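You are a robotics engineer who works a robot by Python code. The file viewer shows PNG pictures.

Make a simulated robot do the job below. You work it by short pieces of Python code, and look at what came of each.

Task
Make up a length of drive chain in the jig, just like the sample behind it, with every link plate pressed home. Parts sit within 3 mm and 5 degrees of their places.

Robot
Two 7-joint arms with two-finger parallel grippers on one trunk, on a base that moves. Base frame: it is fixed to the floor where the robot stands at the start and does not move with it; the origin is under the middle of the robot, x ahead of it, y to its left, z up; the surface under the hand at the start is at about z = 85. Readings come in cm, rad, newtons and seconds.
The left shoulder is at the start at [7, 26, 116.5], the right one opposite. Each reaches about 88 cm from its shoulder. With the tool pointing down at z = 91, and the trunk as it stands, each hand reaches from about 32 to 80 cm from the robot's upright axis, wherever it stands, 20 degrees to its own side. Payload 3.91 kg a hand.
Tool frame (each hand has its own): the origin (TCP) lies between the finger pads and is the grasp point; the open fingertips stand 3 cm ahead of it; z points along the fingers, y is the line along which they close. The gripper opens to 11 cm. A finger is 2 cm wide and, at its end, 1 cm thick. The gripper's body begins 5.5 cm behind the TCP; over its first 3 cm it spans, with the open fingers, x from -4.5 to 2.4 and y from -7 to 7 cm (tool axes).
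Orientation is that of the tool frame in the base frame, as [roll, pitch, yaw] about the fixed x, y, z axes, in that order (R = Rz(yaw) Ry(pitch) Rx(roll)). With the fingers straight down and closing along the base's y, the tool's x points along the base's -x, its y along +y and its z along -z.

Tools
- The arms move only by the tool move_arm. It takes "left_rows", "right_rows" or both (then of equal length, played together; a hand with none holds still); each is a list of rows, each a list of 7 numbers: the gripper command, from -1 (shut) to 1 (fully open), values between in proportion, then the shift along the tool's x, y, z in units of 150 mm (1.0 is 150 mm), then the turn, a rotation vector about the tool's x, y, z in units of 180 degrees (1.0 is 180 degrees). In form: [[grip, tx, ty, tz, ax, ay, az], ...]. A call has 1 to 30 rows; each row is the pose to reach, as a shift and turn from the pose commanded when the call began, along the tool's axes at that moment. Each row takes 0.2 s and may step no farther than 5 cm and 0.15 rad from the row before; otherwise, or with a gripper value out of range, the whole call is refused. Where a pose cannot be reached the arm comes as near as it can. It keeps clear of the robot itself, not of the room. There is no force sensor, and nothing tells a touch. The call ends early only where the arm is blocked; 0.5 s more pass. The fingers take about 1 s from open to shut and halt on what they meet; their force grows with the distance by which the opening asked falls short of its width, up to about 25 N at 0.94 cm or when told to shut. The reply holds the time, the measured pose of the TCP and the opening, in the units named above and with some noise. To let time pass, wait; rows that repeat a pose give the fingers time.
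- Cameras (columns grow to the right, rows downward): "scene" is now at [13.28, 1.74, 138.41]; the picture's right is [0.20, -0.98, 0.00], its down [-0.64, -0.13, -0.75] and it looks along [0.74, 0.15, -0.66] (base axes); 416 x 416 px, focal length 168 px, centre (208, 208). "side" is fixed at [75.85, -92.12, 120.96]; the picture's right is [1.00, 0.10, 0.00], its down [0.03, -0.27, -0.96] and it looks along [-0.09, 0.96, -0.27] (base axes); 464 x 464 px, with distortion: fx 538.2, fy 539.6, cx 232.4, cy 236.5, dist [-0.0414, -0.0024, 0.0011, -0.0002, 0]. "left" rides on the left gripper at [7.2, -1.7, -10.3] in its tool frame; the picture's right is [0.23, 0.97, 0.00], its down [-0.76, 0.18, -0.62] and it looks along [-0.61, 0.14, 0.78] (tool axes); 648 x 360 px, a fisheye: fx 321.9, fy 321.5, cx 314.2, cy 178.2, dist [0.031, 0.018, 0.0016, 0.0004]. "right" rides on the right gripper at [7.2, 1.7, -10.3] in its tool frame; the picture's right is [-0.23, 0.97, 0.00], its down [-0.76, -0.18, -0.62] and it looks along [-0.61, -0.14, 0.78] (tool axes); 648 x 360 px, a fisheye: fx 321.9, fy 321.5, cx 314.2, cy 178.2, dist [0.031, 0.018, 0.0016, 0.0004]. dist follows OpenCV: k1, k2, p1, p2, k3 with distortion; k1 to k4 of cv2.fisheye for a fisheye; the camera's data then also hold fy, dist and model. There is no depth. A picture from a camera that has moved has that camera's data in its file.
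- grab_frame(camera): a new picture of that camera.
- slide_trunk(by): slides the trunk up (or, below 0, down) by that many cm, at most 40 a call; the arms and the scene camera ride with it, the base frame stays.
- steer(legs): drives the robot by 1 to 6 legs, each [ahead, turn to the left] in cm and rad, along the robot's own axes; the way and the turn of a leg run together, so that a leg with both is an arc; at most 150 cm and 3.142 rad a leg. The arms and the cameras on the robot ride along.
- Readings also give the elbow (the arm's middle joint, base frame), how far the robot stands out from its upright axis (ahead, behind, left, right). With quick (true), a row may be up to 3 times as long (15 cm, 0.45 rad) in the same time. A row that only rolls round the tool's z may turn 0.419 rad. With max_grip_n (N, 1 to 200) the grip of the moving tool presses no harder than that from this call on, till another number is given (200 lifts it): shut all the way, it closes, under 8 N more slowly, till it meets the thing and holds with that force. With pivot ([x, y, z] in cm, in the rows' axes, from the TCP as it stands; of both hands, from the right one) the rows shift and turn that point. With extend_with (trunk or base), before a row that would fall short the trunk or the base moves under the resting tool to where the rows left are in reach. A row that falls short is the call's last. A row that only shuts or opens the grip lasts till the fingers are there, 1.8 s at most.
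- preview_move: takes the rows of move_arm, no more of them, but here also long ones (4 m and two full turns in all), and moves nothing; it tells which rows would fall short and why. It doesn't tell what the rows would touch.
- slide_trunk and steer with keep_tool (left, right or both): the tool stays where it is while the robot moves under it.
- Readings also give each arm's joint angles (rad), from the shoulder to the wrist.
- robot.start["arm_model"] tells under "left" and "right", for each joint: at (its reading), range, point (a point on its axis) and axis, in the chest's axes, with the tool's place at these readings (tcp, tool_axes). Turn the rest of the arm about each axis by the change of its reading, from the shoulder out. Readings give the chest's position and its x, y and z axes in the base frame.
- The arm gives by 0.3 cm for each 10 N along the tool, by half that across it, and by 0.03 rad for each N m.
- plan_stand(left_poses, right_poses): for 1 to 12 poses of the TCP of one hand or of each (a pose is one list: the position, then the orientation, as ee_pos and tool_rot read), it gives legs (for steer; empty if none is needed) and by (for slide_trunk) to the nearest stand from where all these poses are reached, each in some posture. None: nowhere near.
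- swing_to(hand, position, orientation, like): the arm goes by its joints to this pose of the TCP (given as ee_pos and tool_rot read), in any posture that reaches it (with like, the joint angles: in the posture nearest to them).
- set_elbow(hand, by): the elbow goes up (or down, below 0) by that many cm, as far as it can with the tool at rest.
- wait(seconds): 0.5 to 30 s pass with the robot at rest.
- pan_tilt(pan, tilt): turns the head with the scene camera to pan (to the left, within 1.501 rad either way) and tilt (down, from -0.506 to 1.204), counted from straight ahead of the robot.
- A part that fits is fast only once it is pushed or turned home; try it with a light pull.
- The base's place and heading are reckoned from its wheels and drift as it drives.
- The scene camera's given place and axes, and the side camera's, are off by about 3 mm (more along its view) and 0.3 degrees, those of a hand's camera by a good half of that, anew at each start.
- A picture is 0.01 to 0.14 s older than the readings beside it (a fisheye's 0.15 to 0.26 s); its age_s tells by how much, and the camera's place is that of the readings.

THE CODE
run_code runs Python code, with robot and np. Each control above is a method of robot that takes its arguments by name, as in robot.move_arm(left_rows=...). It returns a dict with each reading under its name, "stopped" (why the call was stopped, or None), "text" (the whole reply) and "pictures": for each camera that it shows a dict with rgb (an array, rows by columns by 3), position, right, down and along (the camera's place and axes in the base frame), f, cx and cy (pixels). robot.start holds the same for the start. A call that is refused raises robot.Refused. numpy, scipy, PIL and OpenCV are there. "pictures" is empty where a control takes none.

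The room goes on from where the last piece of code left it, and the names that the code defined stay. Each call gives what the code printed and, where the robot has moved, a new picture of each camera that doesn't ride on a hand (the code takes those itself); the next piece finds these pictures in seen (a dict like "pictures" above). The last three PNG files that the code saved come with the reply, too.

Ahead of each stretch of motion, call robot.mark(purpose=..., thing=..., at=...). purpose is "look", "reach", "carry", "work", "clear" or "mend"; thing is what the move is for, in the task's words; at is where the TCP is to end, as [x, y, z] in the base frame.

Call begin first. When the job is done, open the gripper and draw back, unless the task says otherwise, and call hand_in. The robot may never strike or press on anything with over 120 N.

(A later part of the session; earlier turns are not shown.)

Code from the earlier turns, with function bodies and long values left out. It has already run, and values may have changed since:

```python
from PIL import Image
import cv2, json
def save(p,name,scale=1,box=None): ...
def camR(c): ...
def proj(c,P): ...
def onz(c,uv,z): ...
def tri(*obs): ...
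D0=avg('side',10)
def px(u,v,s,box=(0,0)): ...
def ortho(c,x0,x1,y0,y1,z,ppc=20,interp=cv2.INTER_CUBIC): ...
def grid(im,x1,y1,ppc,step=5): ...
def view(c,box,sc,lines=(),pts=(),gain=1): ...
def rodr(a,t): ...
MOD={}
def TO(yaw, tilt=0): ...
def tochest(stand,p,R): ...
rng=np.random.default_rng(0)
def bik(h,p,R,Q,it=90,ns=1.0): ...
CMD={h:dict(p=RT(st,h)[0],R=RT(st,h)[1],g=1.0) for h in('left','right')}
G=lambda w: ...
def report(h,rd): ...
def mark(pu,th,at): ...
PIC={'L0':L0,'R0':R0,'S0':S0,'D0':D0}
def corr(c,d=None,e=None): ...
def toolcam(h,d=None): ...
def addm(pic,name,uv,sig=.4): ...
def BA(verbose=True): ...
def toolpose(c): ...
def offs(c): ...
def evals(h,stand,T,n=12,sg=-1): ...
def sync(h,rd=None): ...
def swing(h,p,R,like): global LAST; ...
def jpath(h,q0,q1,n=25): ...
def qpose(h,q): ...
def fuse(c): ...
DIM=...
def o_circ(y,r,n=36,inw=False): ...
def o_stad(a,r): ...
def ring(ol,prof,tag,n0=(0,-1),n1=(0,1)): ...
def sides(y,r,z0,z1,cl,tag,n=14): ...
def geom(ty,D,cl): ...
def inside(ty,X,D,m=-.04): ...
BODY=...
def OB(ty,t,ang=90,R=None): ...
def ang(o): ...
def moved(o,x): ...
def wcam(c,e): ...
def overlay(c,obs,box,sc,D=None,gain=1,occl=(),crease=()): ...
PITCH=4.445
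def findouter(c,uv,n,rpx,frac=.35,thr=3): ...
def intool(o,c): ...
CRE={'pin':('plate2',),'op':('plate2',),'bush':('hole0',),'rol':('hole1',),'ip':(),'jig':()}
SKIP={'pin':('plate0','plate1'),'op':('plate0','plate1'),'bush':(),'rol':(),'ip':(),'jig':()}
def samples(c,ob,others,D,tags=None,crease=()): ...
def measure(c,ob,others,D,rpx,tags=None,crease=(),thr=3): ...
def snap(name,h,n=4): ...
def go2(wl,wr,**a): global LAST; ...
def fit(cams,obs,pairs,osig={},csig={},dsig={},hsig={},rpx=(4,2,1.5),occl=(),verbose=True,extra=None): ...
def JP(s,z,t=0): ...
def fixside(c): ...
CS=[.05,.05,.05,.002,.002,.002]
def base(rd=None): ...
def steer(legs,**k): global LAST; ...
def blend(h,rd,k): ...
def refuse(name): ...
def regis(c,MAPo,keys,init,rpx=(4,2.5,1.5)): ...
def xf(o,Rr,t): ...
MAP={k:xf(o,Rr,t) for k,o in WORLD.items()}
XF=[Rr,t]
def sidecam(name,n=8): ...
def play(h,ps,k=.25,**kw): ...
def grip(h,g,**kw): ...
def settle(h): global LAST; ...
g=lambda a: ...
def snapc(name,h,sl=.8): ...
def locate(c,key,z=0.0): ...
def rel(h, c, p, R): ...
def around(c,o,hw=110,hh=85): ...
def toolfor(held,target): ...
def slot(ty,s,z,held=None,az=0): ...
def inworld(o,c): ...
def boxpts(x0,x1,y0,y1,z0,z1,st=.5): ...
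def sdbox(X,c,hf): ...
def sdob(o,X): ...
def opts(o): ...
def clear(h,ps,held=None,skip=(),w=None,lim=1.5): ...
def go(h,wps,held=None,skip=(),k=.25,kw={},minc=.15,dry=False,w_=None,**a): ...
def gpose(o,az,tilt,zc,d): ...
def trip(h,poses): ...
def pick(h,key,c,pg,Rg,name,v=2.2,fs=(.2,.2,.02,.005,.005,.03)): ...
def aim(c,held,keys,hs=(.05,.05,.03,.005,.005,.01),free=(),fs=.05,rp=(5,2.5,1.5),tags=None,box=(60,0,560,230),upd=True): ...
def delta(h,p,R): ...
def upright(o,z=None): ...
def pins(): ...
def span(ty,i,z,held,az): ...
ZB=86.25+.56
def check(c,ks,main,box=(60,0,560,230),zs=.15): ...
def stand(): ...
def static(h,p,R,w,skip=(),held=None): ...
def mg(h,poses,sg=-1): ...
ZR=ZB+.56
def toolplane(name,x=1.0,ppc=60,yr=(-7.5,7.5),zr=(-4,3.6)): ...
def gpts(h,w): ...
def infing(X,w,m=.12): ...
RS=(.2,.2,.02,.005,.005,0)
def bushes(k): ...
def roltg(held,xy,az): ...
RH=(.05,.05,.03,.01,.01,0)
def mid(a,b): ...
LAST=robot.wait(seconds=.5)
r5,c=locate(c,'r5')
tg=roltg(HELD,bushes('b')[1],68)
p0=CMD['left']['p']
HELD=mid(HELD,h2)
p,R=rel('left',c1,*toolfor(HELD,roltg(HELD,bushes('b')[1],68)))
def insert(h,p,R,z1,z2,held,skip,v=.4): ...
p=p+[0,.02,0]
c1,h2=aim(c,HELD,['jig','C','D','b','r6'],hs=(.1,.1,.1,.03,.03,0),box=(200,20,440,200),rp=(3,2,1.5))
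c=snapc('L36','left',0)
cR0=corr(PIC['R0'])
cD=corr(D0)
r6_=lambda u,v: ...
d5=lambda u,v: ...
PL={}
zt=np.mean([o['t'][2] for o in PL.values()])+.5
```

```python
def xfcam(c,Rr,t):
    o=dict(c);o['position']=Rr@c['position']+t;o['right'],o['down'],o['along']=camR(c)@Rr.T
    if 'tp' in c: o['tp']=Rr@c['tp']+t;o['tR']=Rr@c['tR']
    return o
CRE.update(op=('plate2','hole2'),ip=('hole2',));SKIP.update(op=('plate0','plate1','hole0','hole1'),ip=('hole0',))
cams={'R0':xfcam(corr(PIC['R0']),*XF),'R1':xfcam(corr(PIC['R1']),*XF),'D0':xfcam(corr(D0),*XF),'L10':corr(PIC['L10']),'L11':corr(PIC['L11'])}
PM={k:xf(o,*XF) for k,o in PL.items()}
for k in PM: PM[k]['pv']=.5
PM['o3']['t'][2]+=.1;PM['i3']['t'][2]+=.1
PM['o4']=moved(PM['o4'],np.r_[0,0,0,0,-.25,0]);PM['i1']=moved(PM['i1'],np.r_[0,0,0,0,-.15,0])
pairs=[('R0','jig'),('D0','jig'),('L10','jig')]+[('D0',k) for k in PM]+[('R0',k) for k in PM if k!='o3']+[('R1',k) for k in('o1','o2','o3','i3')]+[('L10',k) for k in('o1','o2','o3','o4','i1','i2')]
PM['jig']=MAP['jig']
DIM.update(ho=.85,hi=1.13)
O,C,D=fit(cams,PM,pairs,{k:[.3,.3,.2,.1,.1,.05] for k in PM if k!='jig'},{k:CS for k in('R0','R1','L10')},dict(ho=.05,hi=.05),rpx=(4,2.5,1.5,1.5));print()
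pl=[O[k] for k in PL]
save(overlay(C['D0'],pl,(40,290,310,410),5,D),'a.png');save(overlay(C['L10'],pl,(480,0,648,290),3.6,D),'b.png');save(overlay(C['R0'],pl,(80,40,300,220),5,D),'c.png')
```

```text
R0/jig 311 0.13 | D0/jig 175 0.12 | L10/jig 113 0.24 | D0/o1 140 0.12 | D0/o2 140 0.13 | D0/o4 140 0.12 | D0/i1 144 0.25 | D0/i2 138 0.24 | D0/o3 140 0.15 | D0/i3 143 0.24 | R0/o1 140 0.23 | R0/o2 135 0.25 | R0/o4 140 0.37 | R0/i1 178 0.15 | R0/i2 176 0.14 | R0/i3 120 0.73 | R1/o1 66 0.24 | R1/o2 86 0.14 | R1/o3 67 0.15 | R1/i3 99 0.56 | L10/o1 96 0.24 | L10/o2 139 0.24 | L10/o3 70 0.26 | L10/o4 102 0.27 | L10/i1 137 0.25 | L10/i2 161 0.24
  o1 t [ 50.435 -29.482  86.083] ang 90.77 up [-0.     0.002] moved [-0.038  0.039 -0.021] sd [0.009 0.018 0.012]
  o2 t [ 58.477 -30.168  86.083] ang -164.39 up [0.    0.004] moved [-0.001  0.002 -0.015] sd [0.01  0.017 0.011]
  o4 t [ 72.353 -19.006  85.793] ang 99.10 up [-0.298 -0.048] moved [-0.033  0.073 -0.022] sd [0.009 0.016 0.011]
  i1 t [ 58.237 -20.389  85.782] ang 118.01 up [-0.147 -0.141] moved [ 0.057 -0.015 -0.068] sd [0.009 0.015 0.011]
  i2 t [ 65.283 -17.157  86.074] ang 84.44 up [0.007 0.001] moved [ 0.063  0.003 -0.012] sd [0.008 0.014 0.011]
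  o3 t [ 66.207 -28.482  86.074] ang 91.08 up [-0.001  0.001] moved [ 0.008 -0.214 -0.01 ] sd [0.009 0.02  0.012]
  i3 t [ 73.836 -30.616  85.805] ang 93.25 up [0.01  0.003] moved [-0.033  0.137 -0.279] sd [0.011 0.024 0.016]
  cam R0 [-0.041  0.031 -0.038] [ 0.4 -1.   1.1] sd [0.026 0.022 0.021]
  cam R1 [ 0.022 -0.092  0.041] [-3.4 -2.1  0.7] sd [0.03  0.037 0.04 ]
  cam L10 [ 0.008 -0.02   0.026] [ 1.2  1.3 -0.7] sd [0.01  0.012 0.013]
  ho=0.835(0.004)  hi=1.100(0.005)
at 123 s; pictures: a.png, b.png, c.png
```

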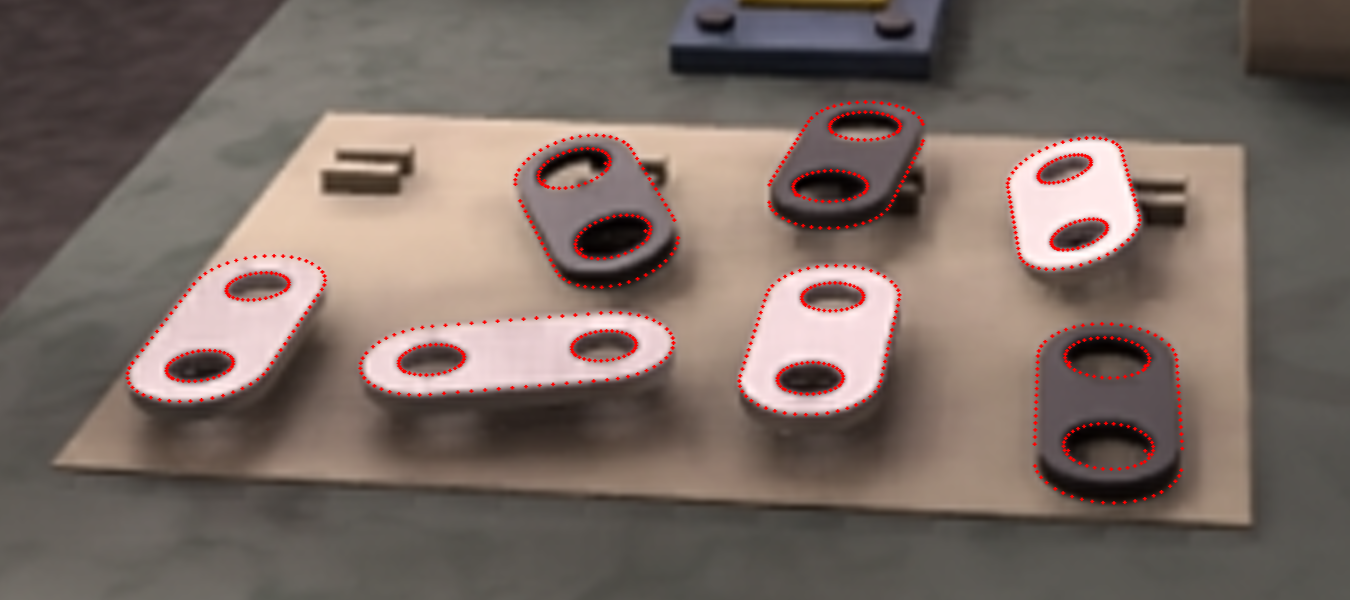

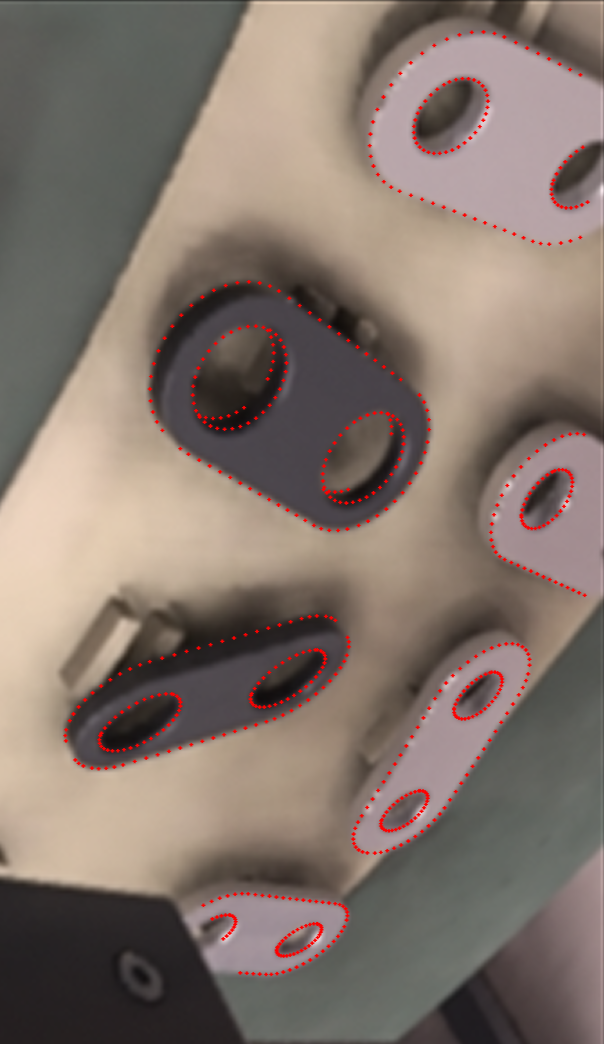

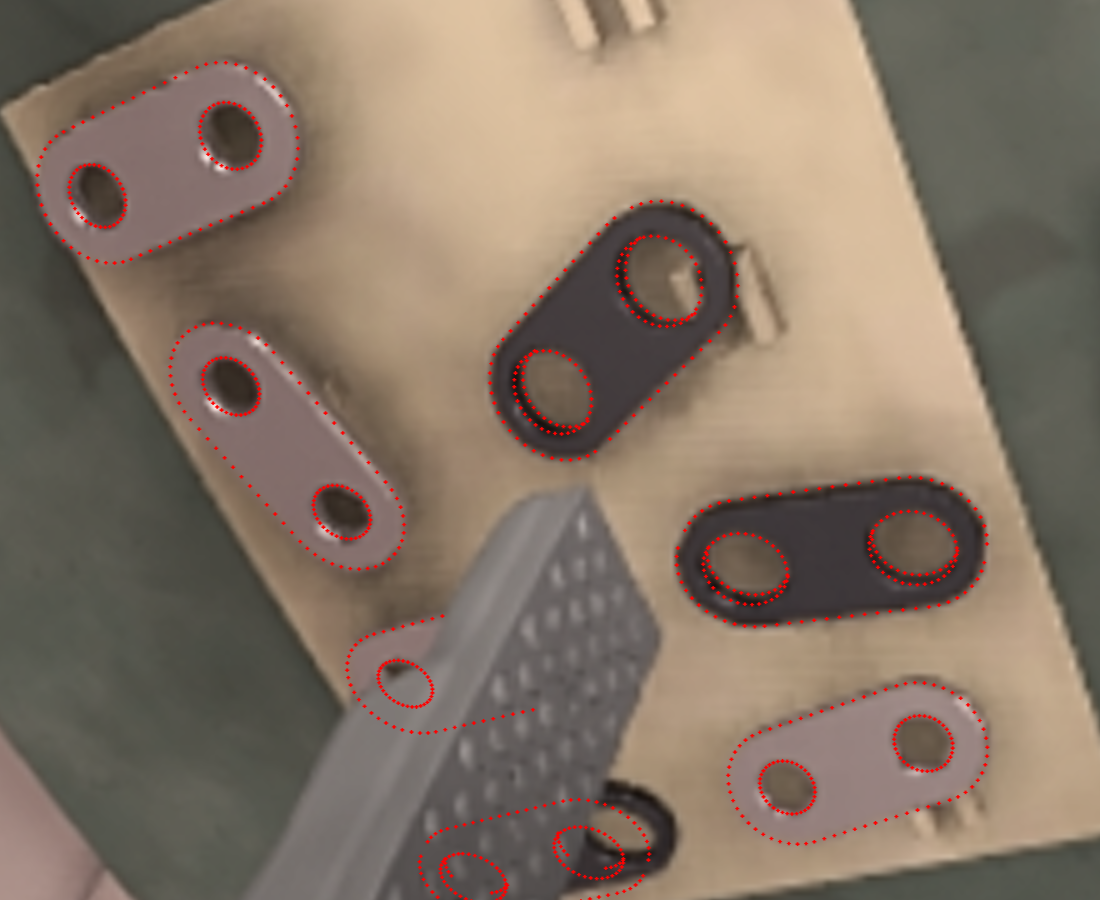

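```python
DIM.update(ho=.835,hi=1.11)
for k in PL: MAP[k]=O[k]
i3=OB('ip',[73.85,-30.5,86.08],93)
O3,_,_=fit({k:C[k] for k in('D0','R1')},{'i3':i3},[('D0','i3'),('R1','i3')],{'i3':[.3,.5,.03,.01,.01,.05]},rpx=(5,3,1.5));MAP['i3']=O3['i3']
save(grid(ortho(C['R0'],46,78,-35,-11,86.08,30),78,-11,30,1),'a.png')
def mg2(h,st_,poses,n=6):
    ps=[];Rs=[]
    for p,R in poses: pc,Rc=tochest(st_,p,R);ps+=[pc]*n;Rs+=[Rc]*n
    Q0=np.tile([1.9,.5,-2.0,1.4,-1.0,.1,0],(len(ps),1))+rng.normal(0,[.2,.3,.2,.4,.2,.3,1.3],(len(ps),7));lo,hi=MOD[h]['rng'].T
    Q,e,P_=bik(h,np.array(ps),np.array(Rs),np.clip(Q0,lo+.1,hi-.1));m=np.minimum(Q-lo,hi-Q).min(1);m[(e>.1)|(Q[:,2]>-.5)|(Q[:,1]>1.45)]=-1
    return m.reshape(-1,n).max(1)
jp=lambda s,z: OB('x',JP(s*PITCH,z))
TL={'a':gpose(MAP['a'],-8,10,2.9,2),'ap':gpose(jp(2,ZB),0,10,2.9,2),'r1':gpose(MAP['r1'],30,0,2,2.2),'r1p':gpose(jp(2.5,ZR),70,0,2,2.2),'r4':gpose(MAP['r4'],-20,22,2,2.2),'r4p':gpose(jp(1.5,ZR),-70,22,2,2.2),'r2':gpose(MAP['r2'],0,0,2,2.2)}
TR={'c':gpose(MAP['c'],-7,28,2.9,2),'cp':gpose(jp(-2,ZB),0,28,2.9,2),'r2':gpose(MAP['r2'],60,0,2,2.2),'r3':gpose(MAP['r3'],60,0,2,2.2),'r4':gpose(MAP['r4'],20,30,2,2.2),'p1':gpose(jp(3,91),90,0,0,2.7),'p1t':gpose(jp(3,91),90,18,0,2.7),'p4':gpose(jp(-3,91),90,0,0,2.7)}
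for k in PL: TR[k]=gpose(MAP[k],ang(MAP[k])%180,0,0,2.7)
print(' '*24+' '.join('%5s'%k for k in list(TL)+list(TR)))
for st_ in[(15,25.9,hd,z) for hd in(-12,-6,0,6) for z in(116.4,124)]+[(15,y,hd,116.4) for y in(15,8) for hd in(-5,5,15)]:
    print('%-24s'%str(st_)+' '.join('%5.2f'%m for m in np.r_[mg2('left',st_,TL.values()),mg2('right',st_,TR.values())]))
```

```text
D0/i3 144 0.29 | R1/i3 106 0.79
  i3 t [ 73.852 -31.017  86.053] ang 93.41 up [0.    0.006] moved [ 0.002 -0.517 -0.027] sd [0.012 0.024 0.015]
                            a    ap    r1   r1p    r4   r4p    r2     c    cp    r2    r3    r4    p1   p1t    p4    o1    o2    o4    i1    i2    o3    i3
(15, 25.9, -12, 116.4)   0.18  0.41  0.15  0.44  0.38  0.41  0.21 -1.00  0.33  0.42  0.21 -1.00  0.09  0.34  0.40  0.22  0.26  0.23  0.14  0.34  0.24 -1.00
(15, 25.9, -12, 124)     0.32  0.39  0.25  0.42  0.32  0.50  0.20 -1.00  0.40  0.41  0.31 -1.00  0.08  0.33  0.41  0.32  0.34  0.24  0.11  0.39  0.23 -1.00
(15, 25.9, -6, 116.4)    0.26  0.35  0.25  0.44  0.08  0.52  0.12  0.50  0.22  0.31  0.10  0.18  0.20  0.46  0.38  0.14  0.21  0.28  0.15  0.31  0.25  0.08
(15, 25.9, -6, 124)      0.36  0.34  0.35  0.42 -1.00  0.56  0.11  0.34  0.32  0.41  0.21  0.09  0.19  0.45  0.39  0.28  0.31  0.27  0.11  0.37  0.24  0.07
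(15, 25.9, 0, 116.4)     0.32  0.25  0.36  0.32 -1.00  0.50  0.04  0.50  0.11  0.21  0.01  0.44  0.32  0.57  0.35  0.05  0.14  0.31  0.16  0.26  0.25  0.07
(15, 25.9, 0, 124)       0.39  0.24  0.41  0.31 -1.00  0.50  0.03  0.60  0.22  0.31  0.11  0.40  0.31  0.56  0.36  0.22  0.27  0.29  0.11  0.34  0.23  0.11
(15, 25.9, 6, 116.4)     0.37  0.15  0.37  0.20 -1.00  0.39 -1.00  0.49  0.01  0.11 -1.00  0.55  0.44  0.52  0.30 -1.00  0.06  0.27  0.12  0.20  0.17  0.06
(15, 25.9, 6, 124)       0.42  0.14  0.36  0.19 -1.00  0.38 -1.00  0.59  0.12  0.21  0.03  0.62  0.43  0.56  0.33 -1.00  0.23  0.29  0.09  0.31  0.21  0.10
(15, 15, -5, 116.4)      0.20  0.39  0.10  0.42  0.46  0.35  0.34  0.43  0.33  0.28  0.20 -1.00 -1.00  0.21  0.43  0.20  0.25  0.36  0.33  0.35  0.31  0.27
(15, 15, 5, 116.4)       0.32  0.43  0.28  0.44 -1.00  0.53  0.19  0.45  0.16  0.34  0.04  0.28  0.15  0.41  0.40  0.06  0.13  0.31  0.23  0.29  0.22  0.28
(15, 15, 15, 116.4)      0.39  0.25  0.45  0.28 -1.00  0.49  0.05  0.43 -1.00  0.17 -1.00  0.50  0.36  0.56  0.24 -1.00 -1.00  0.22  0.10  0.18  0.09  0.16
(15, 8, -5, 116.4)       0.17  0.29  0.06  0.38  0.49  0.28  0.26  0.24  0.23  0.12  0.32 -1.00 -1.00  0.02  0.43  0.19  0.30  0.38  0.37  0.38  0.33  0.34
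(15, 8, 5, 116.4)        0.30  0.42  0.23  0.42  0.21  0.46  0.36  0.43  0.30  0.27  0.18 -1.00 -1.00  0.23  0.43  0.05  0.20  0.34  0.25  0.33  0.26  0.29
(15, 8, 15, 116.4)       0.37  0.42  0.41  0.43 -1.00  0.60  0.20  0.41  0.13  0.36  0.02  0.41  0.18  0.44  0.33 -1.00  0.06  0.27  0.10  0.26  0.14  0.19
at 123 s; pictures: a.png
```

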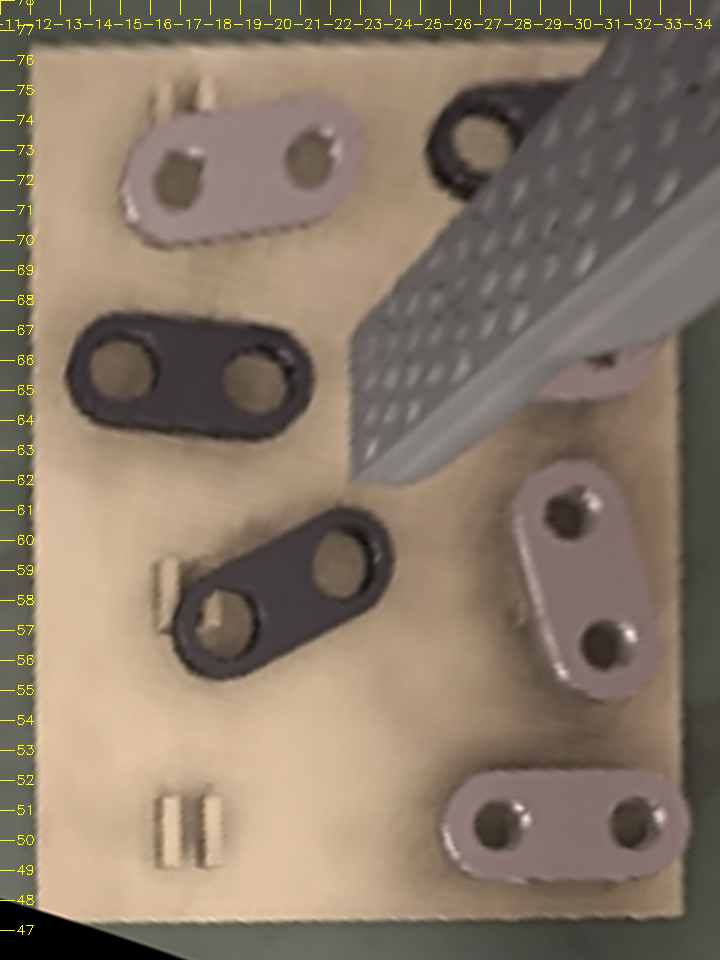

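```python
i3=OB('ip',[73.7,-29.5,85.2],92)
O3,_,_=fit({k:C[k] for k in('D0','R1','R0')},{'i3':i3},[('D0','i3'),('R1','i3')],{'i3':[.3,.3,.1,.01,.01,.05]},rpx=(4,2,1.5));MAP['i3']=O3['i3']
save(np.hstack([overlay(C['R1'],[MAP[k] for k in('i3','o3','o2','o1')],(330,0,590,70),5)]),'a.png')
TL.update(r4=gpose(MAP['r4'],-22,27,2,2.2),r4p=gpose(jp(1.5,ZR),-70,27,2,2.2));TL.pop('r2');TR.pop('r4')
TR['i3']=gpose(MAP['i3'],92,0,0,2.9);TR['i3b']=gpose(MAP['i3'],-88,12,0,2.9);TR['p2b']=gpose(jp(0,91),-90,12,0,2.7);TR['p3b']=gpose(jp(-2,91),-90,12,0,2.7)
print(' '*24+' '.join('%5s'%k for k in list(TL)+list(TR)))
for st_ in[(15,25.9,hd,z) for hd in(-9,-7,-5) for z in(112,116.4,121)]:
    print('%-24s'%str(st_)+' '.join('%5.2f'%m for m in np.r_[mg2('left',st_,TL.values()),mg2('right',st_,TR.values())]))
```

```text
D0/i3 143 0.15 | R1/i3 109 0.14
  i3 t [ 73.814 -29.702  85.298] ang 93.57 up [-0.006 -0.006] moved [ 0.114 -0.202  0.098] sd [0.01  0.013 0.012]
                            a    ap    r1   r1p    r4   r4p     c    cp    r2    r3    p1   p1t    p4    o1    o2    o4    i1    i2    o3    i3   i3b   p2b   p3b
(15, 25.9, -9, 112)      0.17  0.42  0.17  0.45  0.38  0.39  0.28  0.24  0.34  0.12  0.15  0.41  0.39  0.13  0.19  0.23  0.16  0.30  0.23  0.05  0.18  0.29  0.35
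(15, 25.9, -9, 116.4)    0.23  0.40  0.20  0.44  0.38  0.42  0.24  0.27  0.37  0.15  0.14  0.40  0.39  0.18  0.24  0.26  0.15  0.33  0.25  0.00  0.22  0.28  0.34
(15, 25.9, -9, 121)      0.29  0.40  0.26  0.43  0.36  0.47  0.09  0.32  0.42  0.21  0.13  0.39  0.40  0.26  0.29  0.27  0.13  0.36  0.24  0.07  0.26  0.27  0.33
(15, 25.9, -7, 112)      0.21  0.38  0.21  0.45  0.30  0.43  0.47  0.21  0.30  0.09  0.19  0.45  0.38  0.11  0.17  0.25  0.17  0.28  0.24  0.01  0.18  0.33  0.34
(15, 25.9, -7, 116.4)    0.25  0.37  0.24  0.44  0.29  0.45  0.44  0.24  0.33  0.12  0.18  0.44  0.38  0.15  0.22  0.27  0.15  0.31  0.25  0.09  0.22  0.32  0.34
(15, 25.9, -7, 121)      0.31  0.36  0.29  0.43  0.26  0.50  0.36  0.29  0.38  0.18  0.17  0.44  0.39  0.23  0.28  0.28  0.13  0.35  0.24  0.10  0.26  0.31  0.33
(15, 25.9, -5, 112)      0.23  0.35  0.24  0.43  0.21  0.47  0.49  0.17  0.27  0.05  0.23  0.49  0.37  0.09  0.15  0.26  0.17  0.27  0.25  0.08  0.18  0.37  0.34
(15, 25.9, -5, 116.4)    0.28  0.34  0.27  0.42  0.19  0.49  0.53  0.20  0.30  0.09  0.22  0.48  0.37  0.13  0.20  0.28  0.16  0.30  0.25  0.11  0.22  0.36  0.33
(15, 25.9, -5, 121)      0.33  0.33  0.32  0.41  0.15  0.54  0.47  0.26  0.35  0.14  0.21  0.48  0.38  0.21  0.26  0.29  0.13  0.34  0.24  0.12  0.26  0.34  0.33
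at 123 s; pictures: a.png
```

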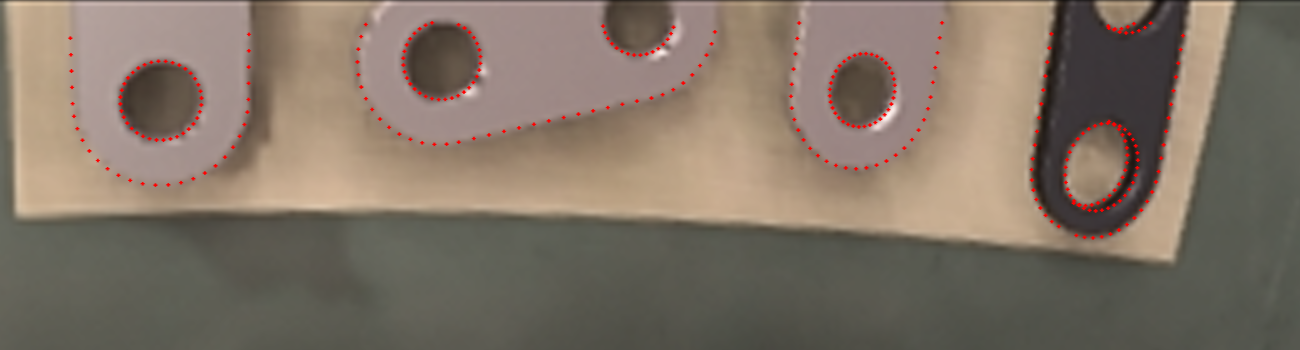

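```python
p0=CMD['left']['p'];mark('reach','bush link',np.r_[MAP['a']['t'][:2],89.8])
go('left',[dict(p=p0+[0,0,4.8],v=2.5),dict(p=[65,22,99],g=G(6)),dict(p=[72.5,43.5,95],R=TO(-27,10),g=G(8.3))])
def chest(rd=None):
    rd=rd or LAST;ax=rd['chest axes'][0];return np.array(rd['chest position'],float),rodr([0,0,1],np.arctan2(ax[1],ax[0]))
c0,B0=chest()
LAST=robot.slide_trunk(by=3);rd=robot.steer(legs=[[0,float(np.radians(19))]]);LAST=rd;c1_,B1=chest()
for h in CMD:
    CMD[h]['p']=c1_+B1@B0.T@(CMD[h]['p']-c0);CMD[h]['R']=B1@B0.T@CMD[h]['R'];report(h,rd);blend(h,rd,.6)
print(rd['robot x, y, heading'],stand())
LAST=robot.wait(seconds=.5)
cL=snapc('L37','left',0);cR=snapc('R37','right',0)
save(overlay(cL,[o for k,o in MAP.items()],(0,0,648,250),2.2),'a.png');save(overlay(cR,[o for k,o in MAP.items()],(0,0,648,250),2.2),'b.png')
```

```text
20 rows; near: {'D': (1.06, 1), 'b': (0.79, 1), 'r5': (0.4, 1)}
left t 127.3 stopped None p [72.35 43.53 95.01] err [-0.15  0.03  0.01] rot err [-0.002  0.005 -0.001] w 8.33 q [ 2.19  1.08 -2.25  2.19 -1.23  0.02 -0.55] chest z 116.51
left t 130.0 stopped None p [63.65 61.33 97.89] err [0.01  0.034 0.118] rot err [0.002 0.    0.002] w 8.33 q [ 2.2   1.08 -2.25  2.18 -1.23  0.02 -0.55] chest z 119.28
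right t 130.0 stopped None p [ 55.44 -12.5  112.92] err [-0.105 -0.097  0.15 ] rot err [ 0.003 -0.     0.   ] w 11.01 q [ 2.51  0.73 -2.25  2.04 -1.28  0.58 -2.15] chest z 119.28
[14.79, 25.7, -0.123] (15.01, 25.92, np.float64(-6.863481221708803), 119.28)
at 130 s; pictures: scene, side, a.png, b.png
```

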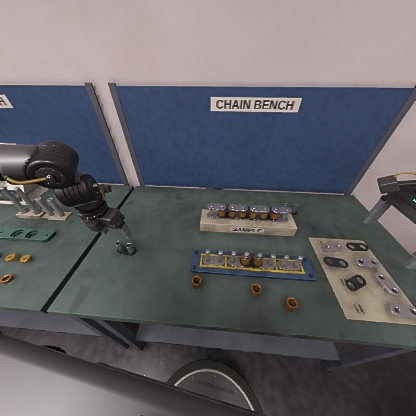

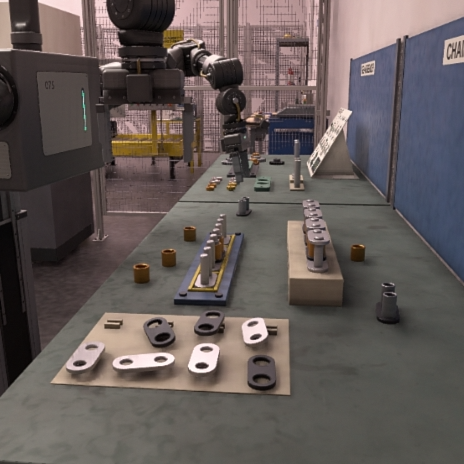

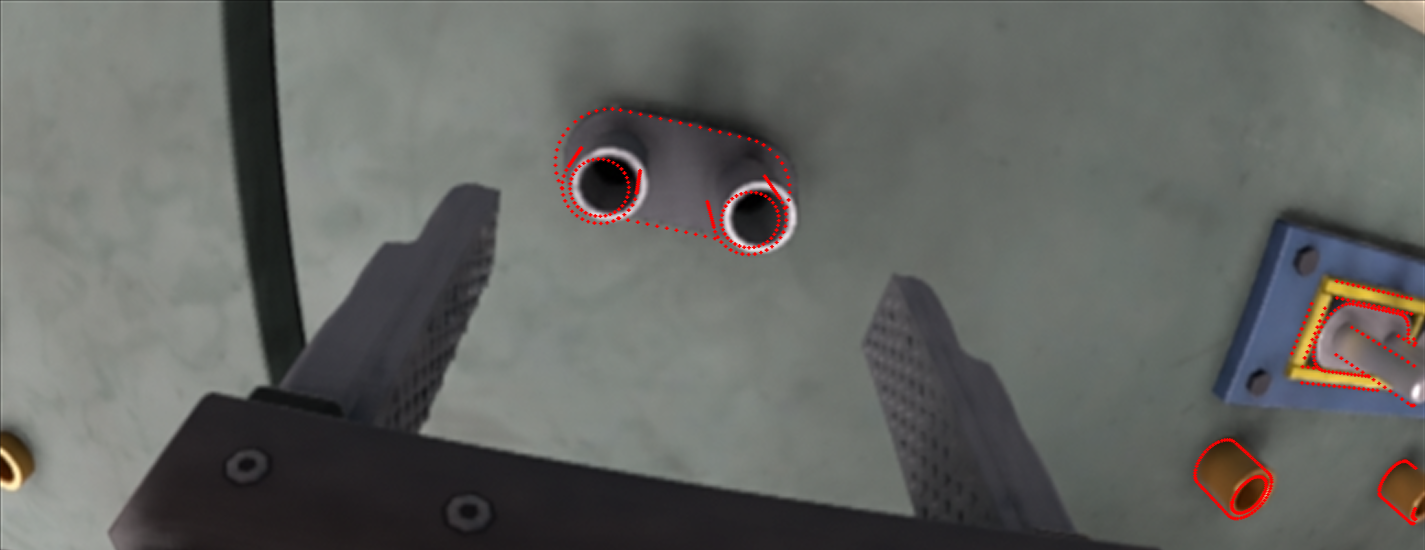

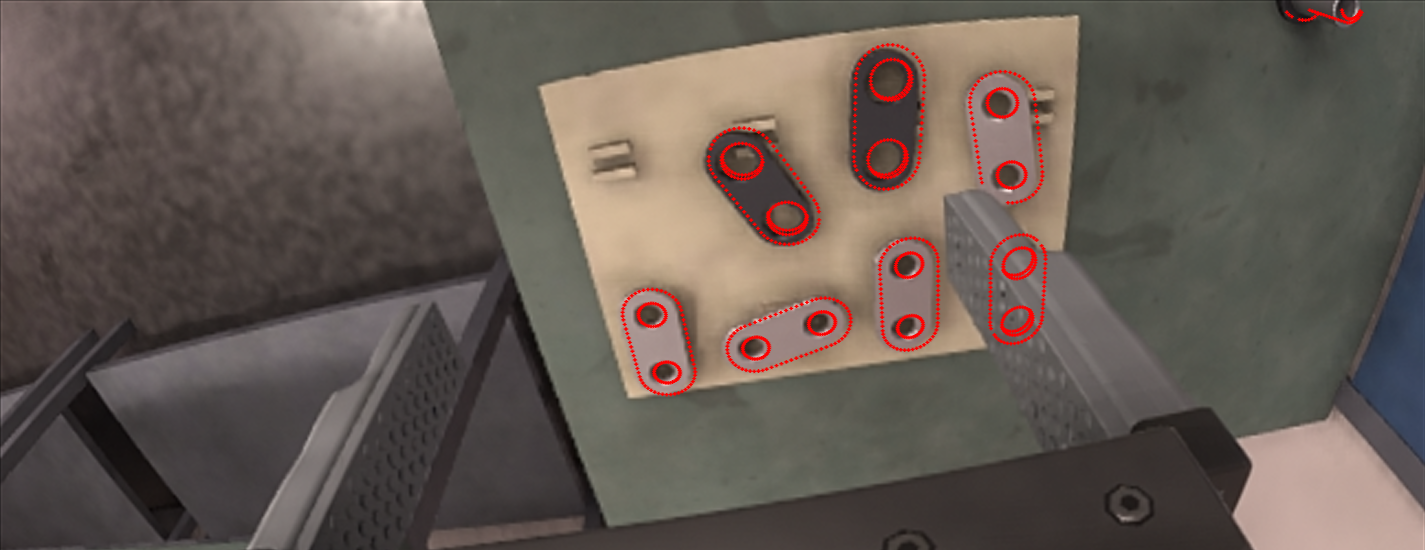

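```python
import inspect
def _samples(c,ob,others,D,tags=None,crease=()):
    R,t=ob['R'],ob['t'];cl=R.T@(c['position']-t);P,Tt,N0,N1,tg=geom(ob['ty'],D,cl);V=cl-P
    f0=(N0*V).sum(1)>0;f1=(N1*V).sum(1)>0;ok=(f0!=f1)|(f0&f1&np.isin(tg,list(crease)))
    if tags: ok&=np.array([any(s.startswith(k) for k in tags) for s in tg])
    idx=np.where(ok)[0];W_=P[idx]@R.T+t;uv=proj(c,W_);H,Wd=c['rgb'].shape[:2]
    k=(uv[:,0]>4)&(uv[:,0]<Wd-5)&(uv[:,1]>4)&(uv[:,1]<H-5)&((W_-c['position'])@c['along']>0)
    if c['hand'] in BODY: k&=np.array([cv2.pointPolygonTest(BODY[c['hand']],(float(a),float(b)),True)<-2 for a,b in uv],bool)
    idx=idx[k];W_=W_[k]
    if not len(idx): return idx,W_,W_,tg[idx],W_
    d=c['position']-W_;L=np.linalg.norm(d,axis=1)[:,None];d/=L;X=W_[:,None]+d[:,None]*np.r_[np.arange(.1,8,.1),np.arange(8,20,.25)][None,:,None];occ=inside(ob['ty'],(X-t)@R,D).any(1)
    for o in others:
        if o is not ob and np.linalg.norm(o['t']-t)<25: occ|=inside(o['ty'],(X[:,2:]-o['t'])@o['R'],D,o.get('m',.03)).any(1)
    if 'tp' in c:
        s=np.arange(6,19,.12)[None,:];Y=c['position']-d[:,None]*s[...,None]
        occ|=(infing((Y-c['tp'])@c['tR'],c['rd'][c['hand']+'_grip_width'])&(s<L)).any(1)
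    idx=idx[~occ];return idx,W_[~occ],Tt[idx]@R.T,tg[idx],(N0+N1)[idx]@R.T
kl=['a','jig','A','r1'];kr=['o1','o2','o3','o4','i1','i2']
Rl,tl_,_=regis(cL,MAP,kl,[0,0]);Rr_,tr_,_=regis(cR,MAP,kr,[0,0])
ml=np.mean([MAP[k]['t'] for k in kl],0);mr=np.mean([MAP[k]['t'] for k in kr],0)
dl=Rl@ml+tl_-ml;dr=Rr_@mr+tr_-mr;a=-(dl[0]-dr[0])/(ml[1]-mr[1])*.5;Rr=rodr([0,0,1],a);m=(ml+mr)/2;t=m+(dl+dr)/2-Rr@m;t[2]=0;print(a,dl,dr)
for k in MAP: MAP[k]=xf(MAP[k],Rr,t)
XF=[Rr@XF[0],Rr@XF[1]+t];JIG=MAP['jig']
a_,c=locate(cL,'a');pg,Rg=gpose(a_,ang(a_)-90,10,2.9,2.0)
pp,Rp=gpose(jp(2,ZB),0,10,2.9,2.0)
print(trip('left',[(pg,Rg),(pg+[0,0,8],Rg),(pp+[0,0,8],Rp),(pp,Rp)]))
print(static('left',pp,Rp,7.2))
```

```text
c/a 221 0.35 | c/jig 37 0.23 | c/A 84 0.28 | c/r1 124 0.22
  cam c [-0.086  0.304 -0.02 ] [-2.9  1.9  1. ] sd [0.015 0.009 0.027]
turn -0.0009685801840059854 shift [ 0.081 -0.265 -0.067]
c/o1 140 0.24 | c/o2 140 0.36 | c/o3 140 0.26 | c/o4 126 0.26 | c/i1 177 0.23 | c/i2 177 0.36
  cam c [0.18  0.162 0.118] [-2.5 -2.7  5.3] sd [0.046 0.04  0.028]
turn -0.00529889597271734 shift [-0.316 -0.128 -0.164]
-0.003444900108198448 [ 0.081 -0.265  0.   ] [-0.316 -0.128  0.   ]
c/a 220 0.35
  a t [64.294 61.221 85.   ] ang 81.81 up [0. 0.] moved [ 0.03 -0.07  0.  ] sd [0.009 0.005 0.   ]
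  cam c [ 0.     0.    -0.049] [0. 0. 0.] sd [0.   0.   0.03]
every row is in reach
('C', 0.56)
at 130 s; pictures: scene, side
```

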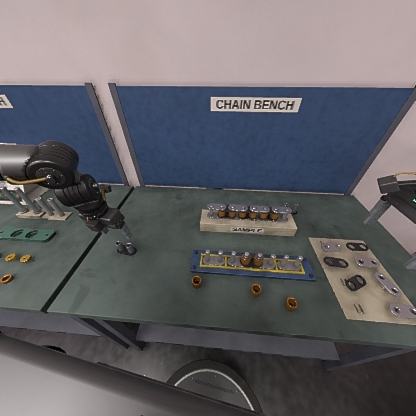

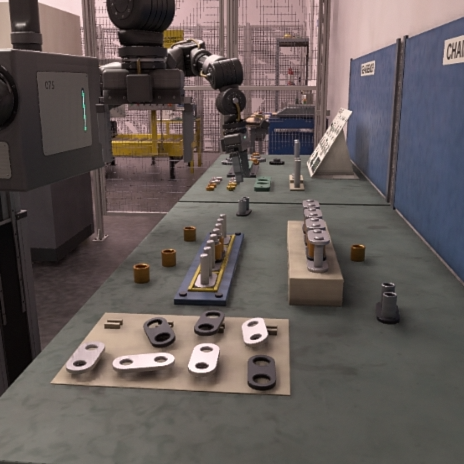

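```python
pg,Rg=gpose(a_,ang(a_)-90,14,2.9,2.0)
HELD=pick('left','a',c,pg,Rg,'L38',v=2.4);Image.open('a.png').save('b.png')
tg=span('bush',1,ZB,HELD,0);p,R=toolfor(HELD,tg)
mark('carry','bush link',p);p0=CMD['left']['p']
go('left',[dict(p=p0+[0,0,3],v=2.5),dict(p=p0+[-1,-14,10],R=R),dict(p=p+[0,8,9.5]),dict(p=p+[0,0,8.3]),dict(p=p+[0,0,5.9],v=1.2)],HELD)
settle('left');c=snapc('L39','left',0)
c1,h2=aim(c,HELD,['jig','A','C','D','b','r6','r5'],free=('A','C','D','b','r6','r5'),fs=.03,box=(130,0,560,230))
p,R=rel('left',c1,*toolfor(HELD,span('bush',1,ZB,HELD,0)));delta('left',p,R)
```

```text
5 rows; near: {}
left t 131.9 stopped None p [63.66 61.39 89.94] err [-0.15   0.083  0.056] rot err [-0.    -0.     0.004] w 8.33 q [ 1.88  1.14 -2.15  2.17 -1.11 -0.26 -0.62] chest z 119.36
left t 133.0 stopped None p [63.69 61.41 89.93] err [-0.082  0.083  0.032] rot err [-0.    -0.     0.003] w 6.57 q [ 1.88  1.14 -2.15  2.17 -1.11 -0.26 -0.63] chest z 119.36
c/a 190 0.50
  a t [64.177 61.292 84.998] ang 81.90 up [-0.003  0.001] moved [-0.117  0.071 -0.002] sd [0.011 0.01  0.019]
  cam c [0.    0.    0.015] [0. 0. 0.] sd [0.    0.    0.027]
held [-0.732 -0.001  4.903] [ 0.239 -0.001 -0.971] [ 0.001 -1.     0.002]
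pin spacing 4.488508785371515
15 rows; near: {'table': (0.39, 1), 'A': (1.11, 15), 'C': (1.11, 15)}
left t 137.2 stopped None p [61.27 22.35 97.89] err [-0.14   0.009  0.244] rot err [-0.003  0.002 -0.007] w 6.57 q [ 1.99 -0.02 -1.94  1.95 -1.18  0.04  0.5 ] chest z 119.33
c/jig 79 0.24 | c/A 82 0.20 | c/C 37 0.24 | c/D 98 0.29 | c/b 92 0.55 | c/r6 52 0.25 | c/r5 83 0.37
  A t [61.798 26.819 86.25 ] ang 90.49 up [0. 0.] moved [-0.023 -0.005  0.   ] sd [0.015 0.018 0.   ]
  C t [61.942 17.892 86.25 ] ang 91.10 up [0. 0.] moved [0.003 0.001 0.   ] sd [0.013 0.019 0.   ]
  D t [61.99   9.036 86.25 ] ang 90.05 up [0. 0.] moved [-0.017 -0.002  0.   ] sd [0.011 0.02  0.   ]
  b t [61.991 13.441 86.81 ] ang 88.94 up [0. 0.] moved [-0.029  0.02   0.   ] sd [0.012 0.018 0.   ]
  r6 t [62.061 15.604 87.37 ] ang 89.80 up [0. 0.] moved [ 0.04  -0.035  0.   ] sd [0.012 0.017 0.   ]
  r5 t [61.992 11.192 87.37 ] ang 89.80 up [0. 0.] moved [-0.008 -0.006  0.   ] sd [0.012 0.017 0.   ]
  cam c [-0.141 -0.043 -0.02 ] [ 0.2  1.2 -2.5] sd [0.02  0.021 0.021]
c/h 185 0.49
  h t [61.617 22.3   92.912] ang 90.50 up [0.008 0.004] moved [-0.021 -0.014 -0.001] sd [0.008 0.011 0.018]
held now [-0.753  0.013  4.899] was [-0.732 -0.001  4.903] tool-cmd [-0.176 -0.047  0.087]
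pin spacing 4.482830529079217
delta [ 0.207  0.027 -6.105] [ 0.002 -0.003  0.009]
at 138 s; pictures: scene, side, b.png, a.png
```

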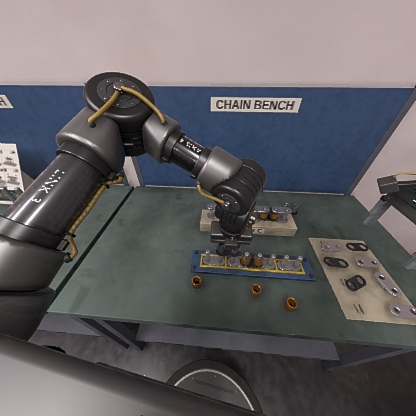

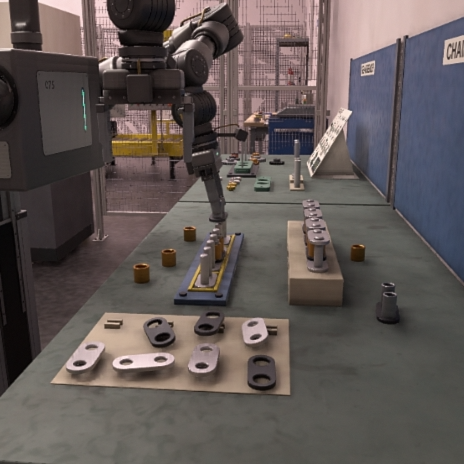

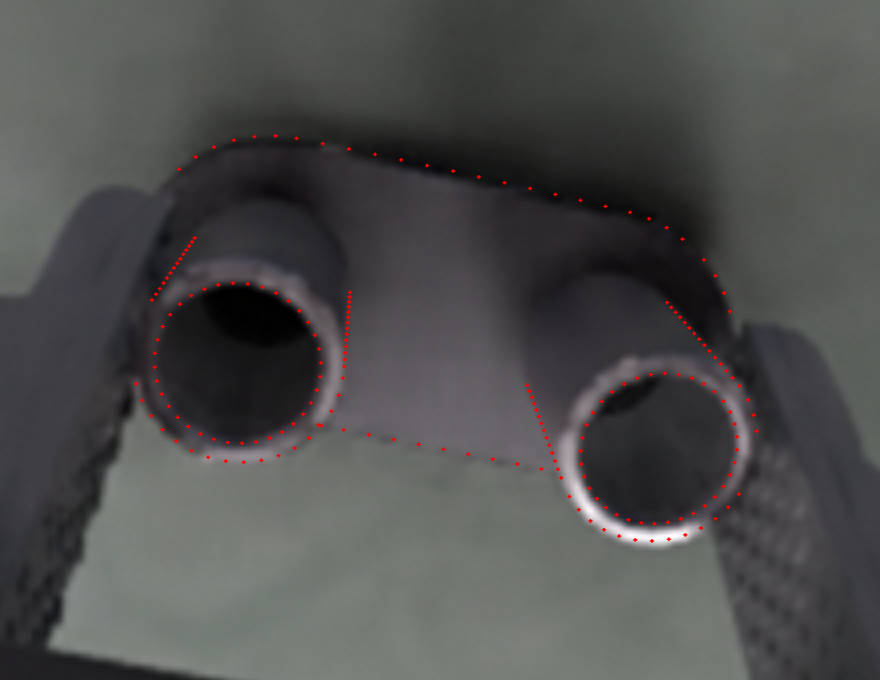

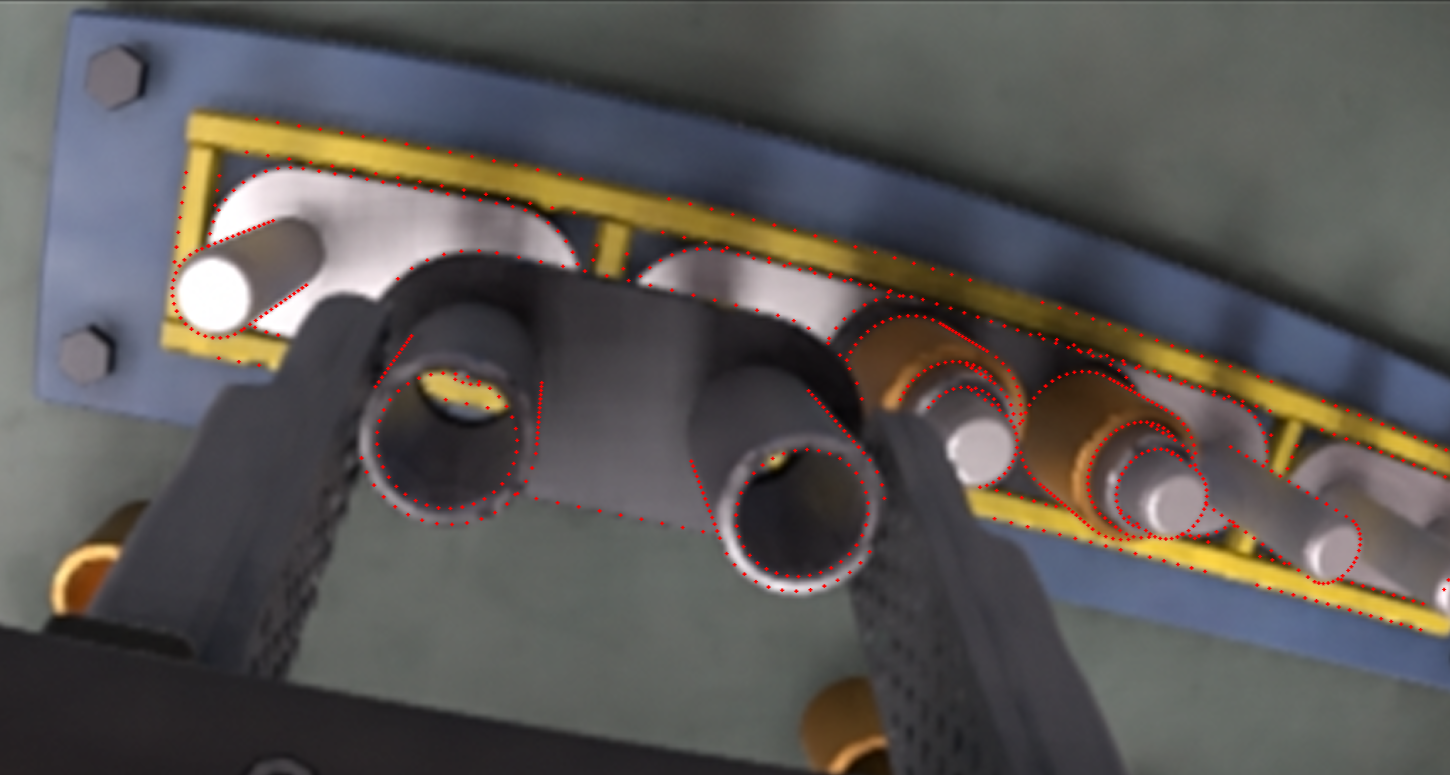

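```python
insert('left',p,R,5.7,4.4,HELD,('A','C'))
c=snapc('L40','left',0)
c1,h2=aim(c,HELD,['jig','A','C','D','b','r6','r5'],hs=(.1,.1,.1,.03,.03,.02),box=(130,0,560,230))
dz=c1['tp'][2]-CMD['left']['p'][2];print(dz,np.linalg.norm(h2['t']-HELD['t']))
```

```text
6 rows; near: {}
left t 139.1 stopped None p [61.4  22.51 96.15] err [-0.175  0.124  0.091] rot err [-0.006 -0.004  0.005] w 6.57 q [ 1.96 -0.02 -1.97  1.94 -1.18  0.    0.51] chest z 119.33
c/jig 74 0.29 | c/A 77 0.17 | c/C 31 0.30 | c/D 93 0.29 | c/b 86 0.59 | c/r6 49 0.29 | c/r5 80 0.46
  cam c [-0.042 -0.027  0.137] [-1.6  1.3  0.3] sd [0.011 0.014 0.015]
c/h 195 0.49
  h t [61.876 22.381 91.386] ang 91.24 up [0.012 0.006] moved [-0.026 -0.017  0.099] sd [0.008 0.013 0.024]
held now [-0.734  0.016  4.801] was [-0.732 -0.001  4.903] tool-cmd [-0.146  0.012  0.163]
0.1632504561766126 0.10346664002819438
at 139 s; pictures: scene, side, a.png
```

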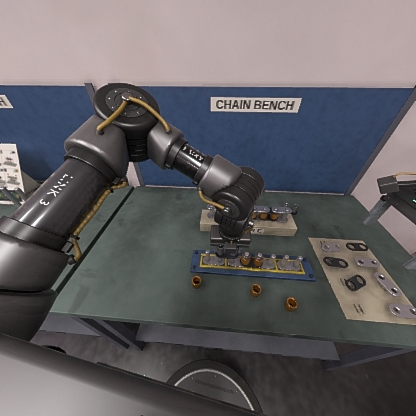

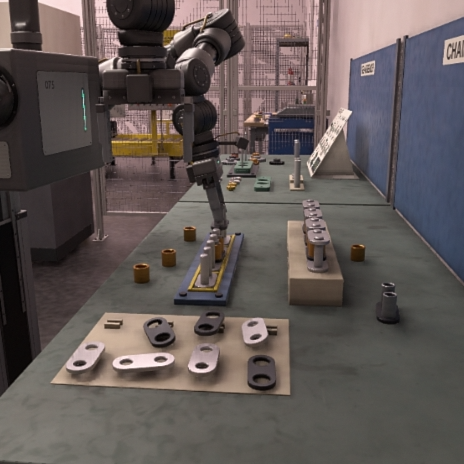

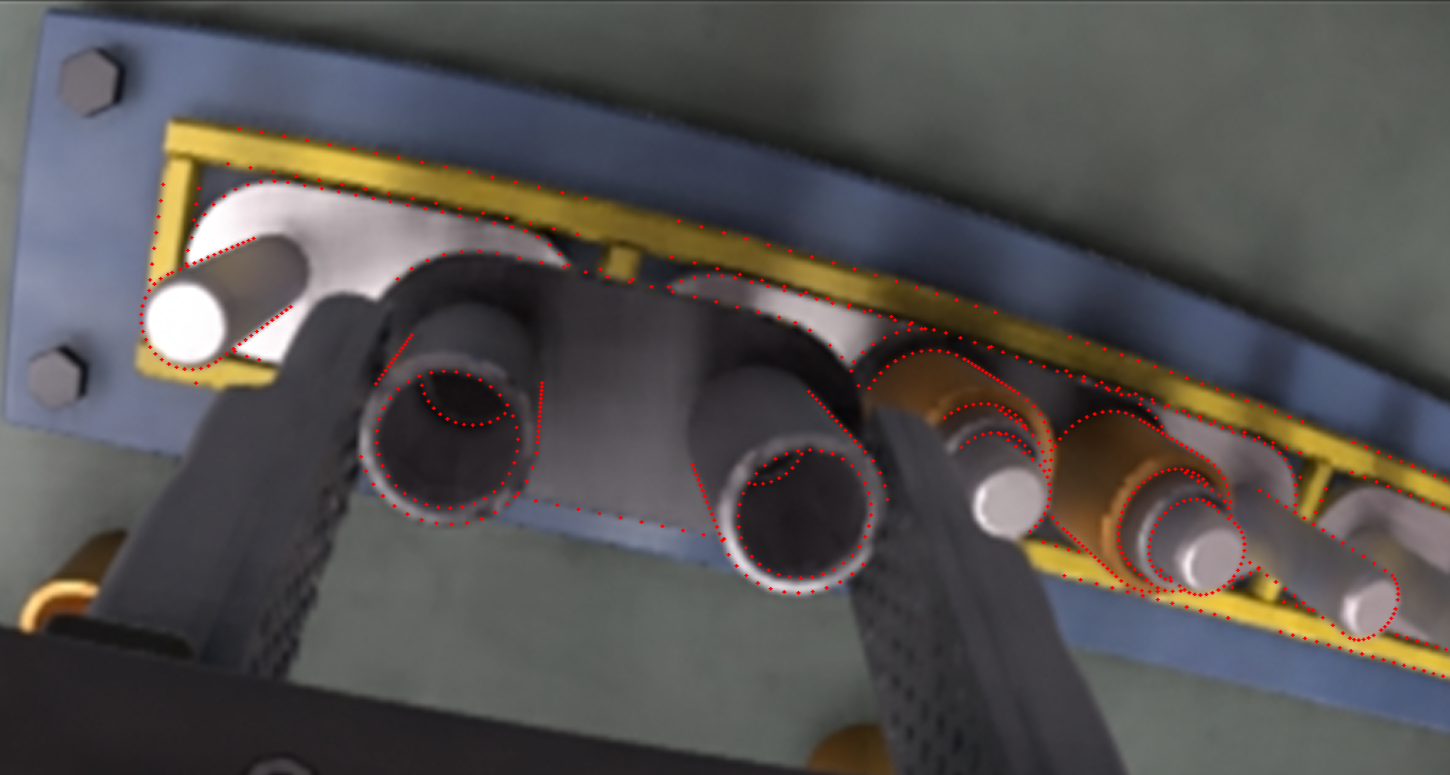

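```python
go('left',[dict(p=p+[0,0,.03],v=1.1)],HELD,('A','C','jig'),k=0)
mark('clear','bush link',p+[0,0,6]);grip('left',G(7.2));MAP['a']=span('bush',1,ZB,HELD,0)
c=snapc('L41','left',0);check(c,['jig','A','C','D','a','b','r6','r5'],['a'],box=(100,0,580,230))
r1=MAP['r1'];pg,Rg=gpose(r1,65,12,2.0,2.2);p0=CMD['left']['p']
pp,Rp=gpose(OB('rol',np.r_[bushes('a')[0][:2],ZR]),75,12,2.0,2.2)
print(trip('left',[(p0+[0,0,5],CMD['left']['R']),(pg+[0,0,6],Rg),(pg,Rg),(pg+[0,0,8],Rg),(pp+[0,0,7],Rp),(pp,Rp)]),static('left',pp,Rp,3.9))
mark('reach','roller',pg)
go('left',[dict(p=p0+[-.3,0,5.5],v=2.8),dict(p=pg+[1.5,-1.5,7.5],R=Rg,g=G(4.8)),dict(p=pg+[0,0,4],v=2.5)])
settle('left');c=snapc('L42','left',0);r1,c=locate(c,'r1');save(overlay(c,[r1],around(c,r1,160,100),3),'a.png')
```

```text
6 rows; near: {'r6': (1.04, 6), 'b': (0.91, 6)}
left t 140.8 stopped None p [61.61 22.37 91.73] err [ 0.035 -0.016  0.041] rot err [-0.004 -0.004  0.003] w 6.57 q [ 1.88 -0.05 -2.03  1.92 -1.14 -0.08  0.5 ] chest z 119.11
left t 141.6 stopped None p [61.64 22.34 91.72] err [ 0.065 -0.046  0.031] rot err [-0.002 -0.002  0.003] w 7.16 q [ 1.88 -0.05 -2.03  1.91 -1.14 -0.08  0.5 ] chest z 119.11
pin spacing 4.482830529079217
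c/jig 79 0.30 | c/A 92 0.37 | c/C 58 0.28 | c/D 82 0.31 | c/a 151 0.46 | c/b 82 0.72 | c/r6 44 0.24 | c/r5 70 0.34
  A t [61.792 26.791 86.25 ] ang 90.73 up [0. 0.] moved [-0.006 -0.028  0.   ] sd [0.011 0.013 0.   ]
  C t [61.944 17.901 86.25 ] ang 90.78 up [0. 0.] moved [0.002 0.009 0.   ] sd [0.01  0.015 0.   ]
  D t [61.958  9.016 86.25 ] ang 89.89 up [0. 0.] moved [-0.033 -0.02   0.   ] sd [0.011 0.021 0.   ]
  a t [61.922 22.387 86.903] ang 91.36 up [ 0.002 -0.   ] moved [0.064 0.032 0.093] sd [0.011 0.015 0.035]
  b t [61.994 13.474 86.81 ] ang 88.73 up [0. 0.] moved [0.003 0.033 0.   ] sd [0.01  0.017 0.   ]
  r6 t [62.037 15.594 87.37 ] ang 89.80 up [0. 0.] moved [-0.024 -0.01   0.   ] sd [0.009 0.016 0.   ]
  r5 t [61.949 11.194 87.37 ] ang 89.80 up [0. 0.] moved [-0.043  0.002  0.   ] sd [0.011 0.017 0.   ]
  cam c [-0.148  0.02  -0.029] [ 1.1 -0.2  1.2] sd [0.01  0.013 0.013]
every row is in reach ('a', 0.88)
14 rows; near: {'A': (0.65, 1), 'C': (0.56, 2), 'b': (1.02, 1), 'r6': (0.73, 1), 'a': (0.3, 2)}
left t 145.1 stopped None p [53.22 31.7  93.22] err [0.016 0.143 0.068] rot err [ 0.003 -0.003 -0.001] w 4.88 q [ 1.93  0.02 -2.    2.24 -1.23  0.09  1.83] chest z 119.11
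c/r1 145 0.36
  r1 t [53.405 32.004 85.   ] ang 89.81 up [0. 0.] moved [0.008 0.033 0.   ] sd [0.006 0.012 0.   ]
  cam c [ 0.     0.    -0.083] [0. 0. 0.] sd [0.    0.    0.037]
at 146 s; pictures: scene, side, b.png, a.png
```

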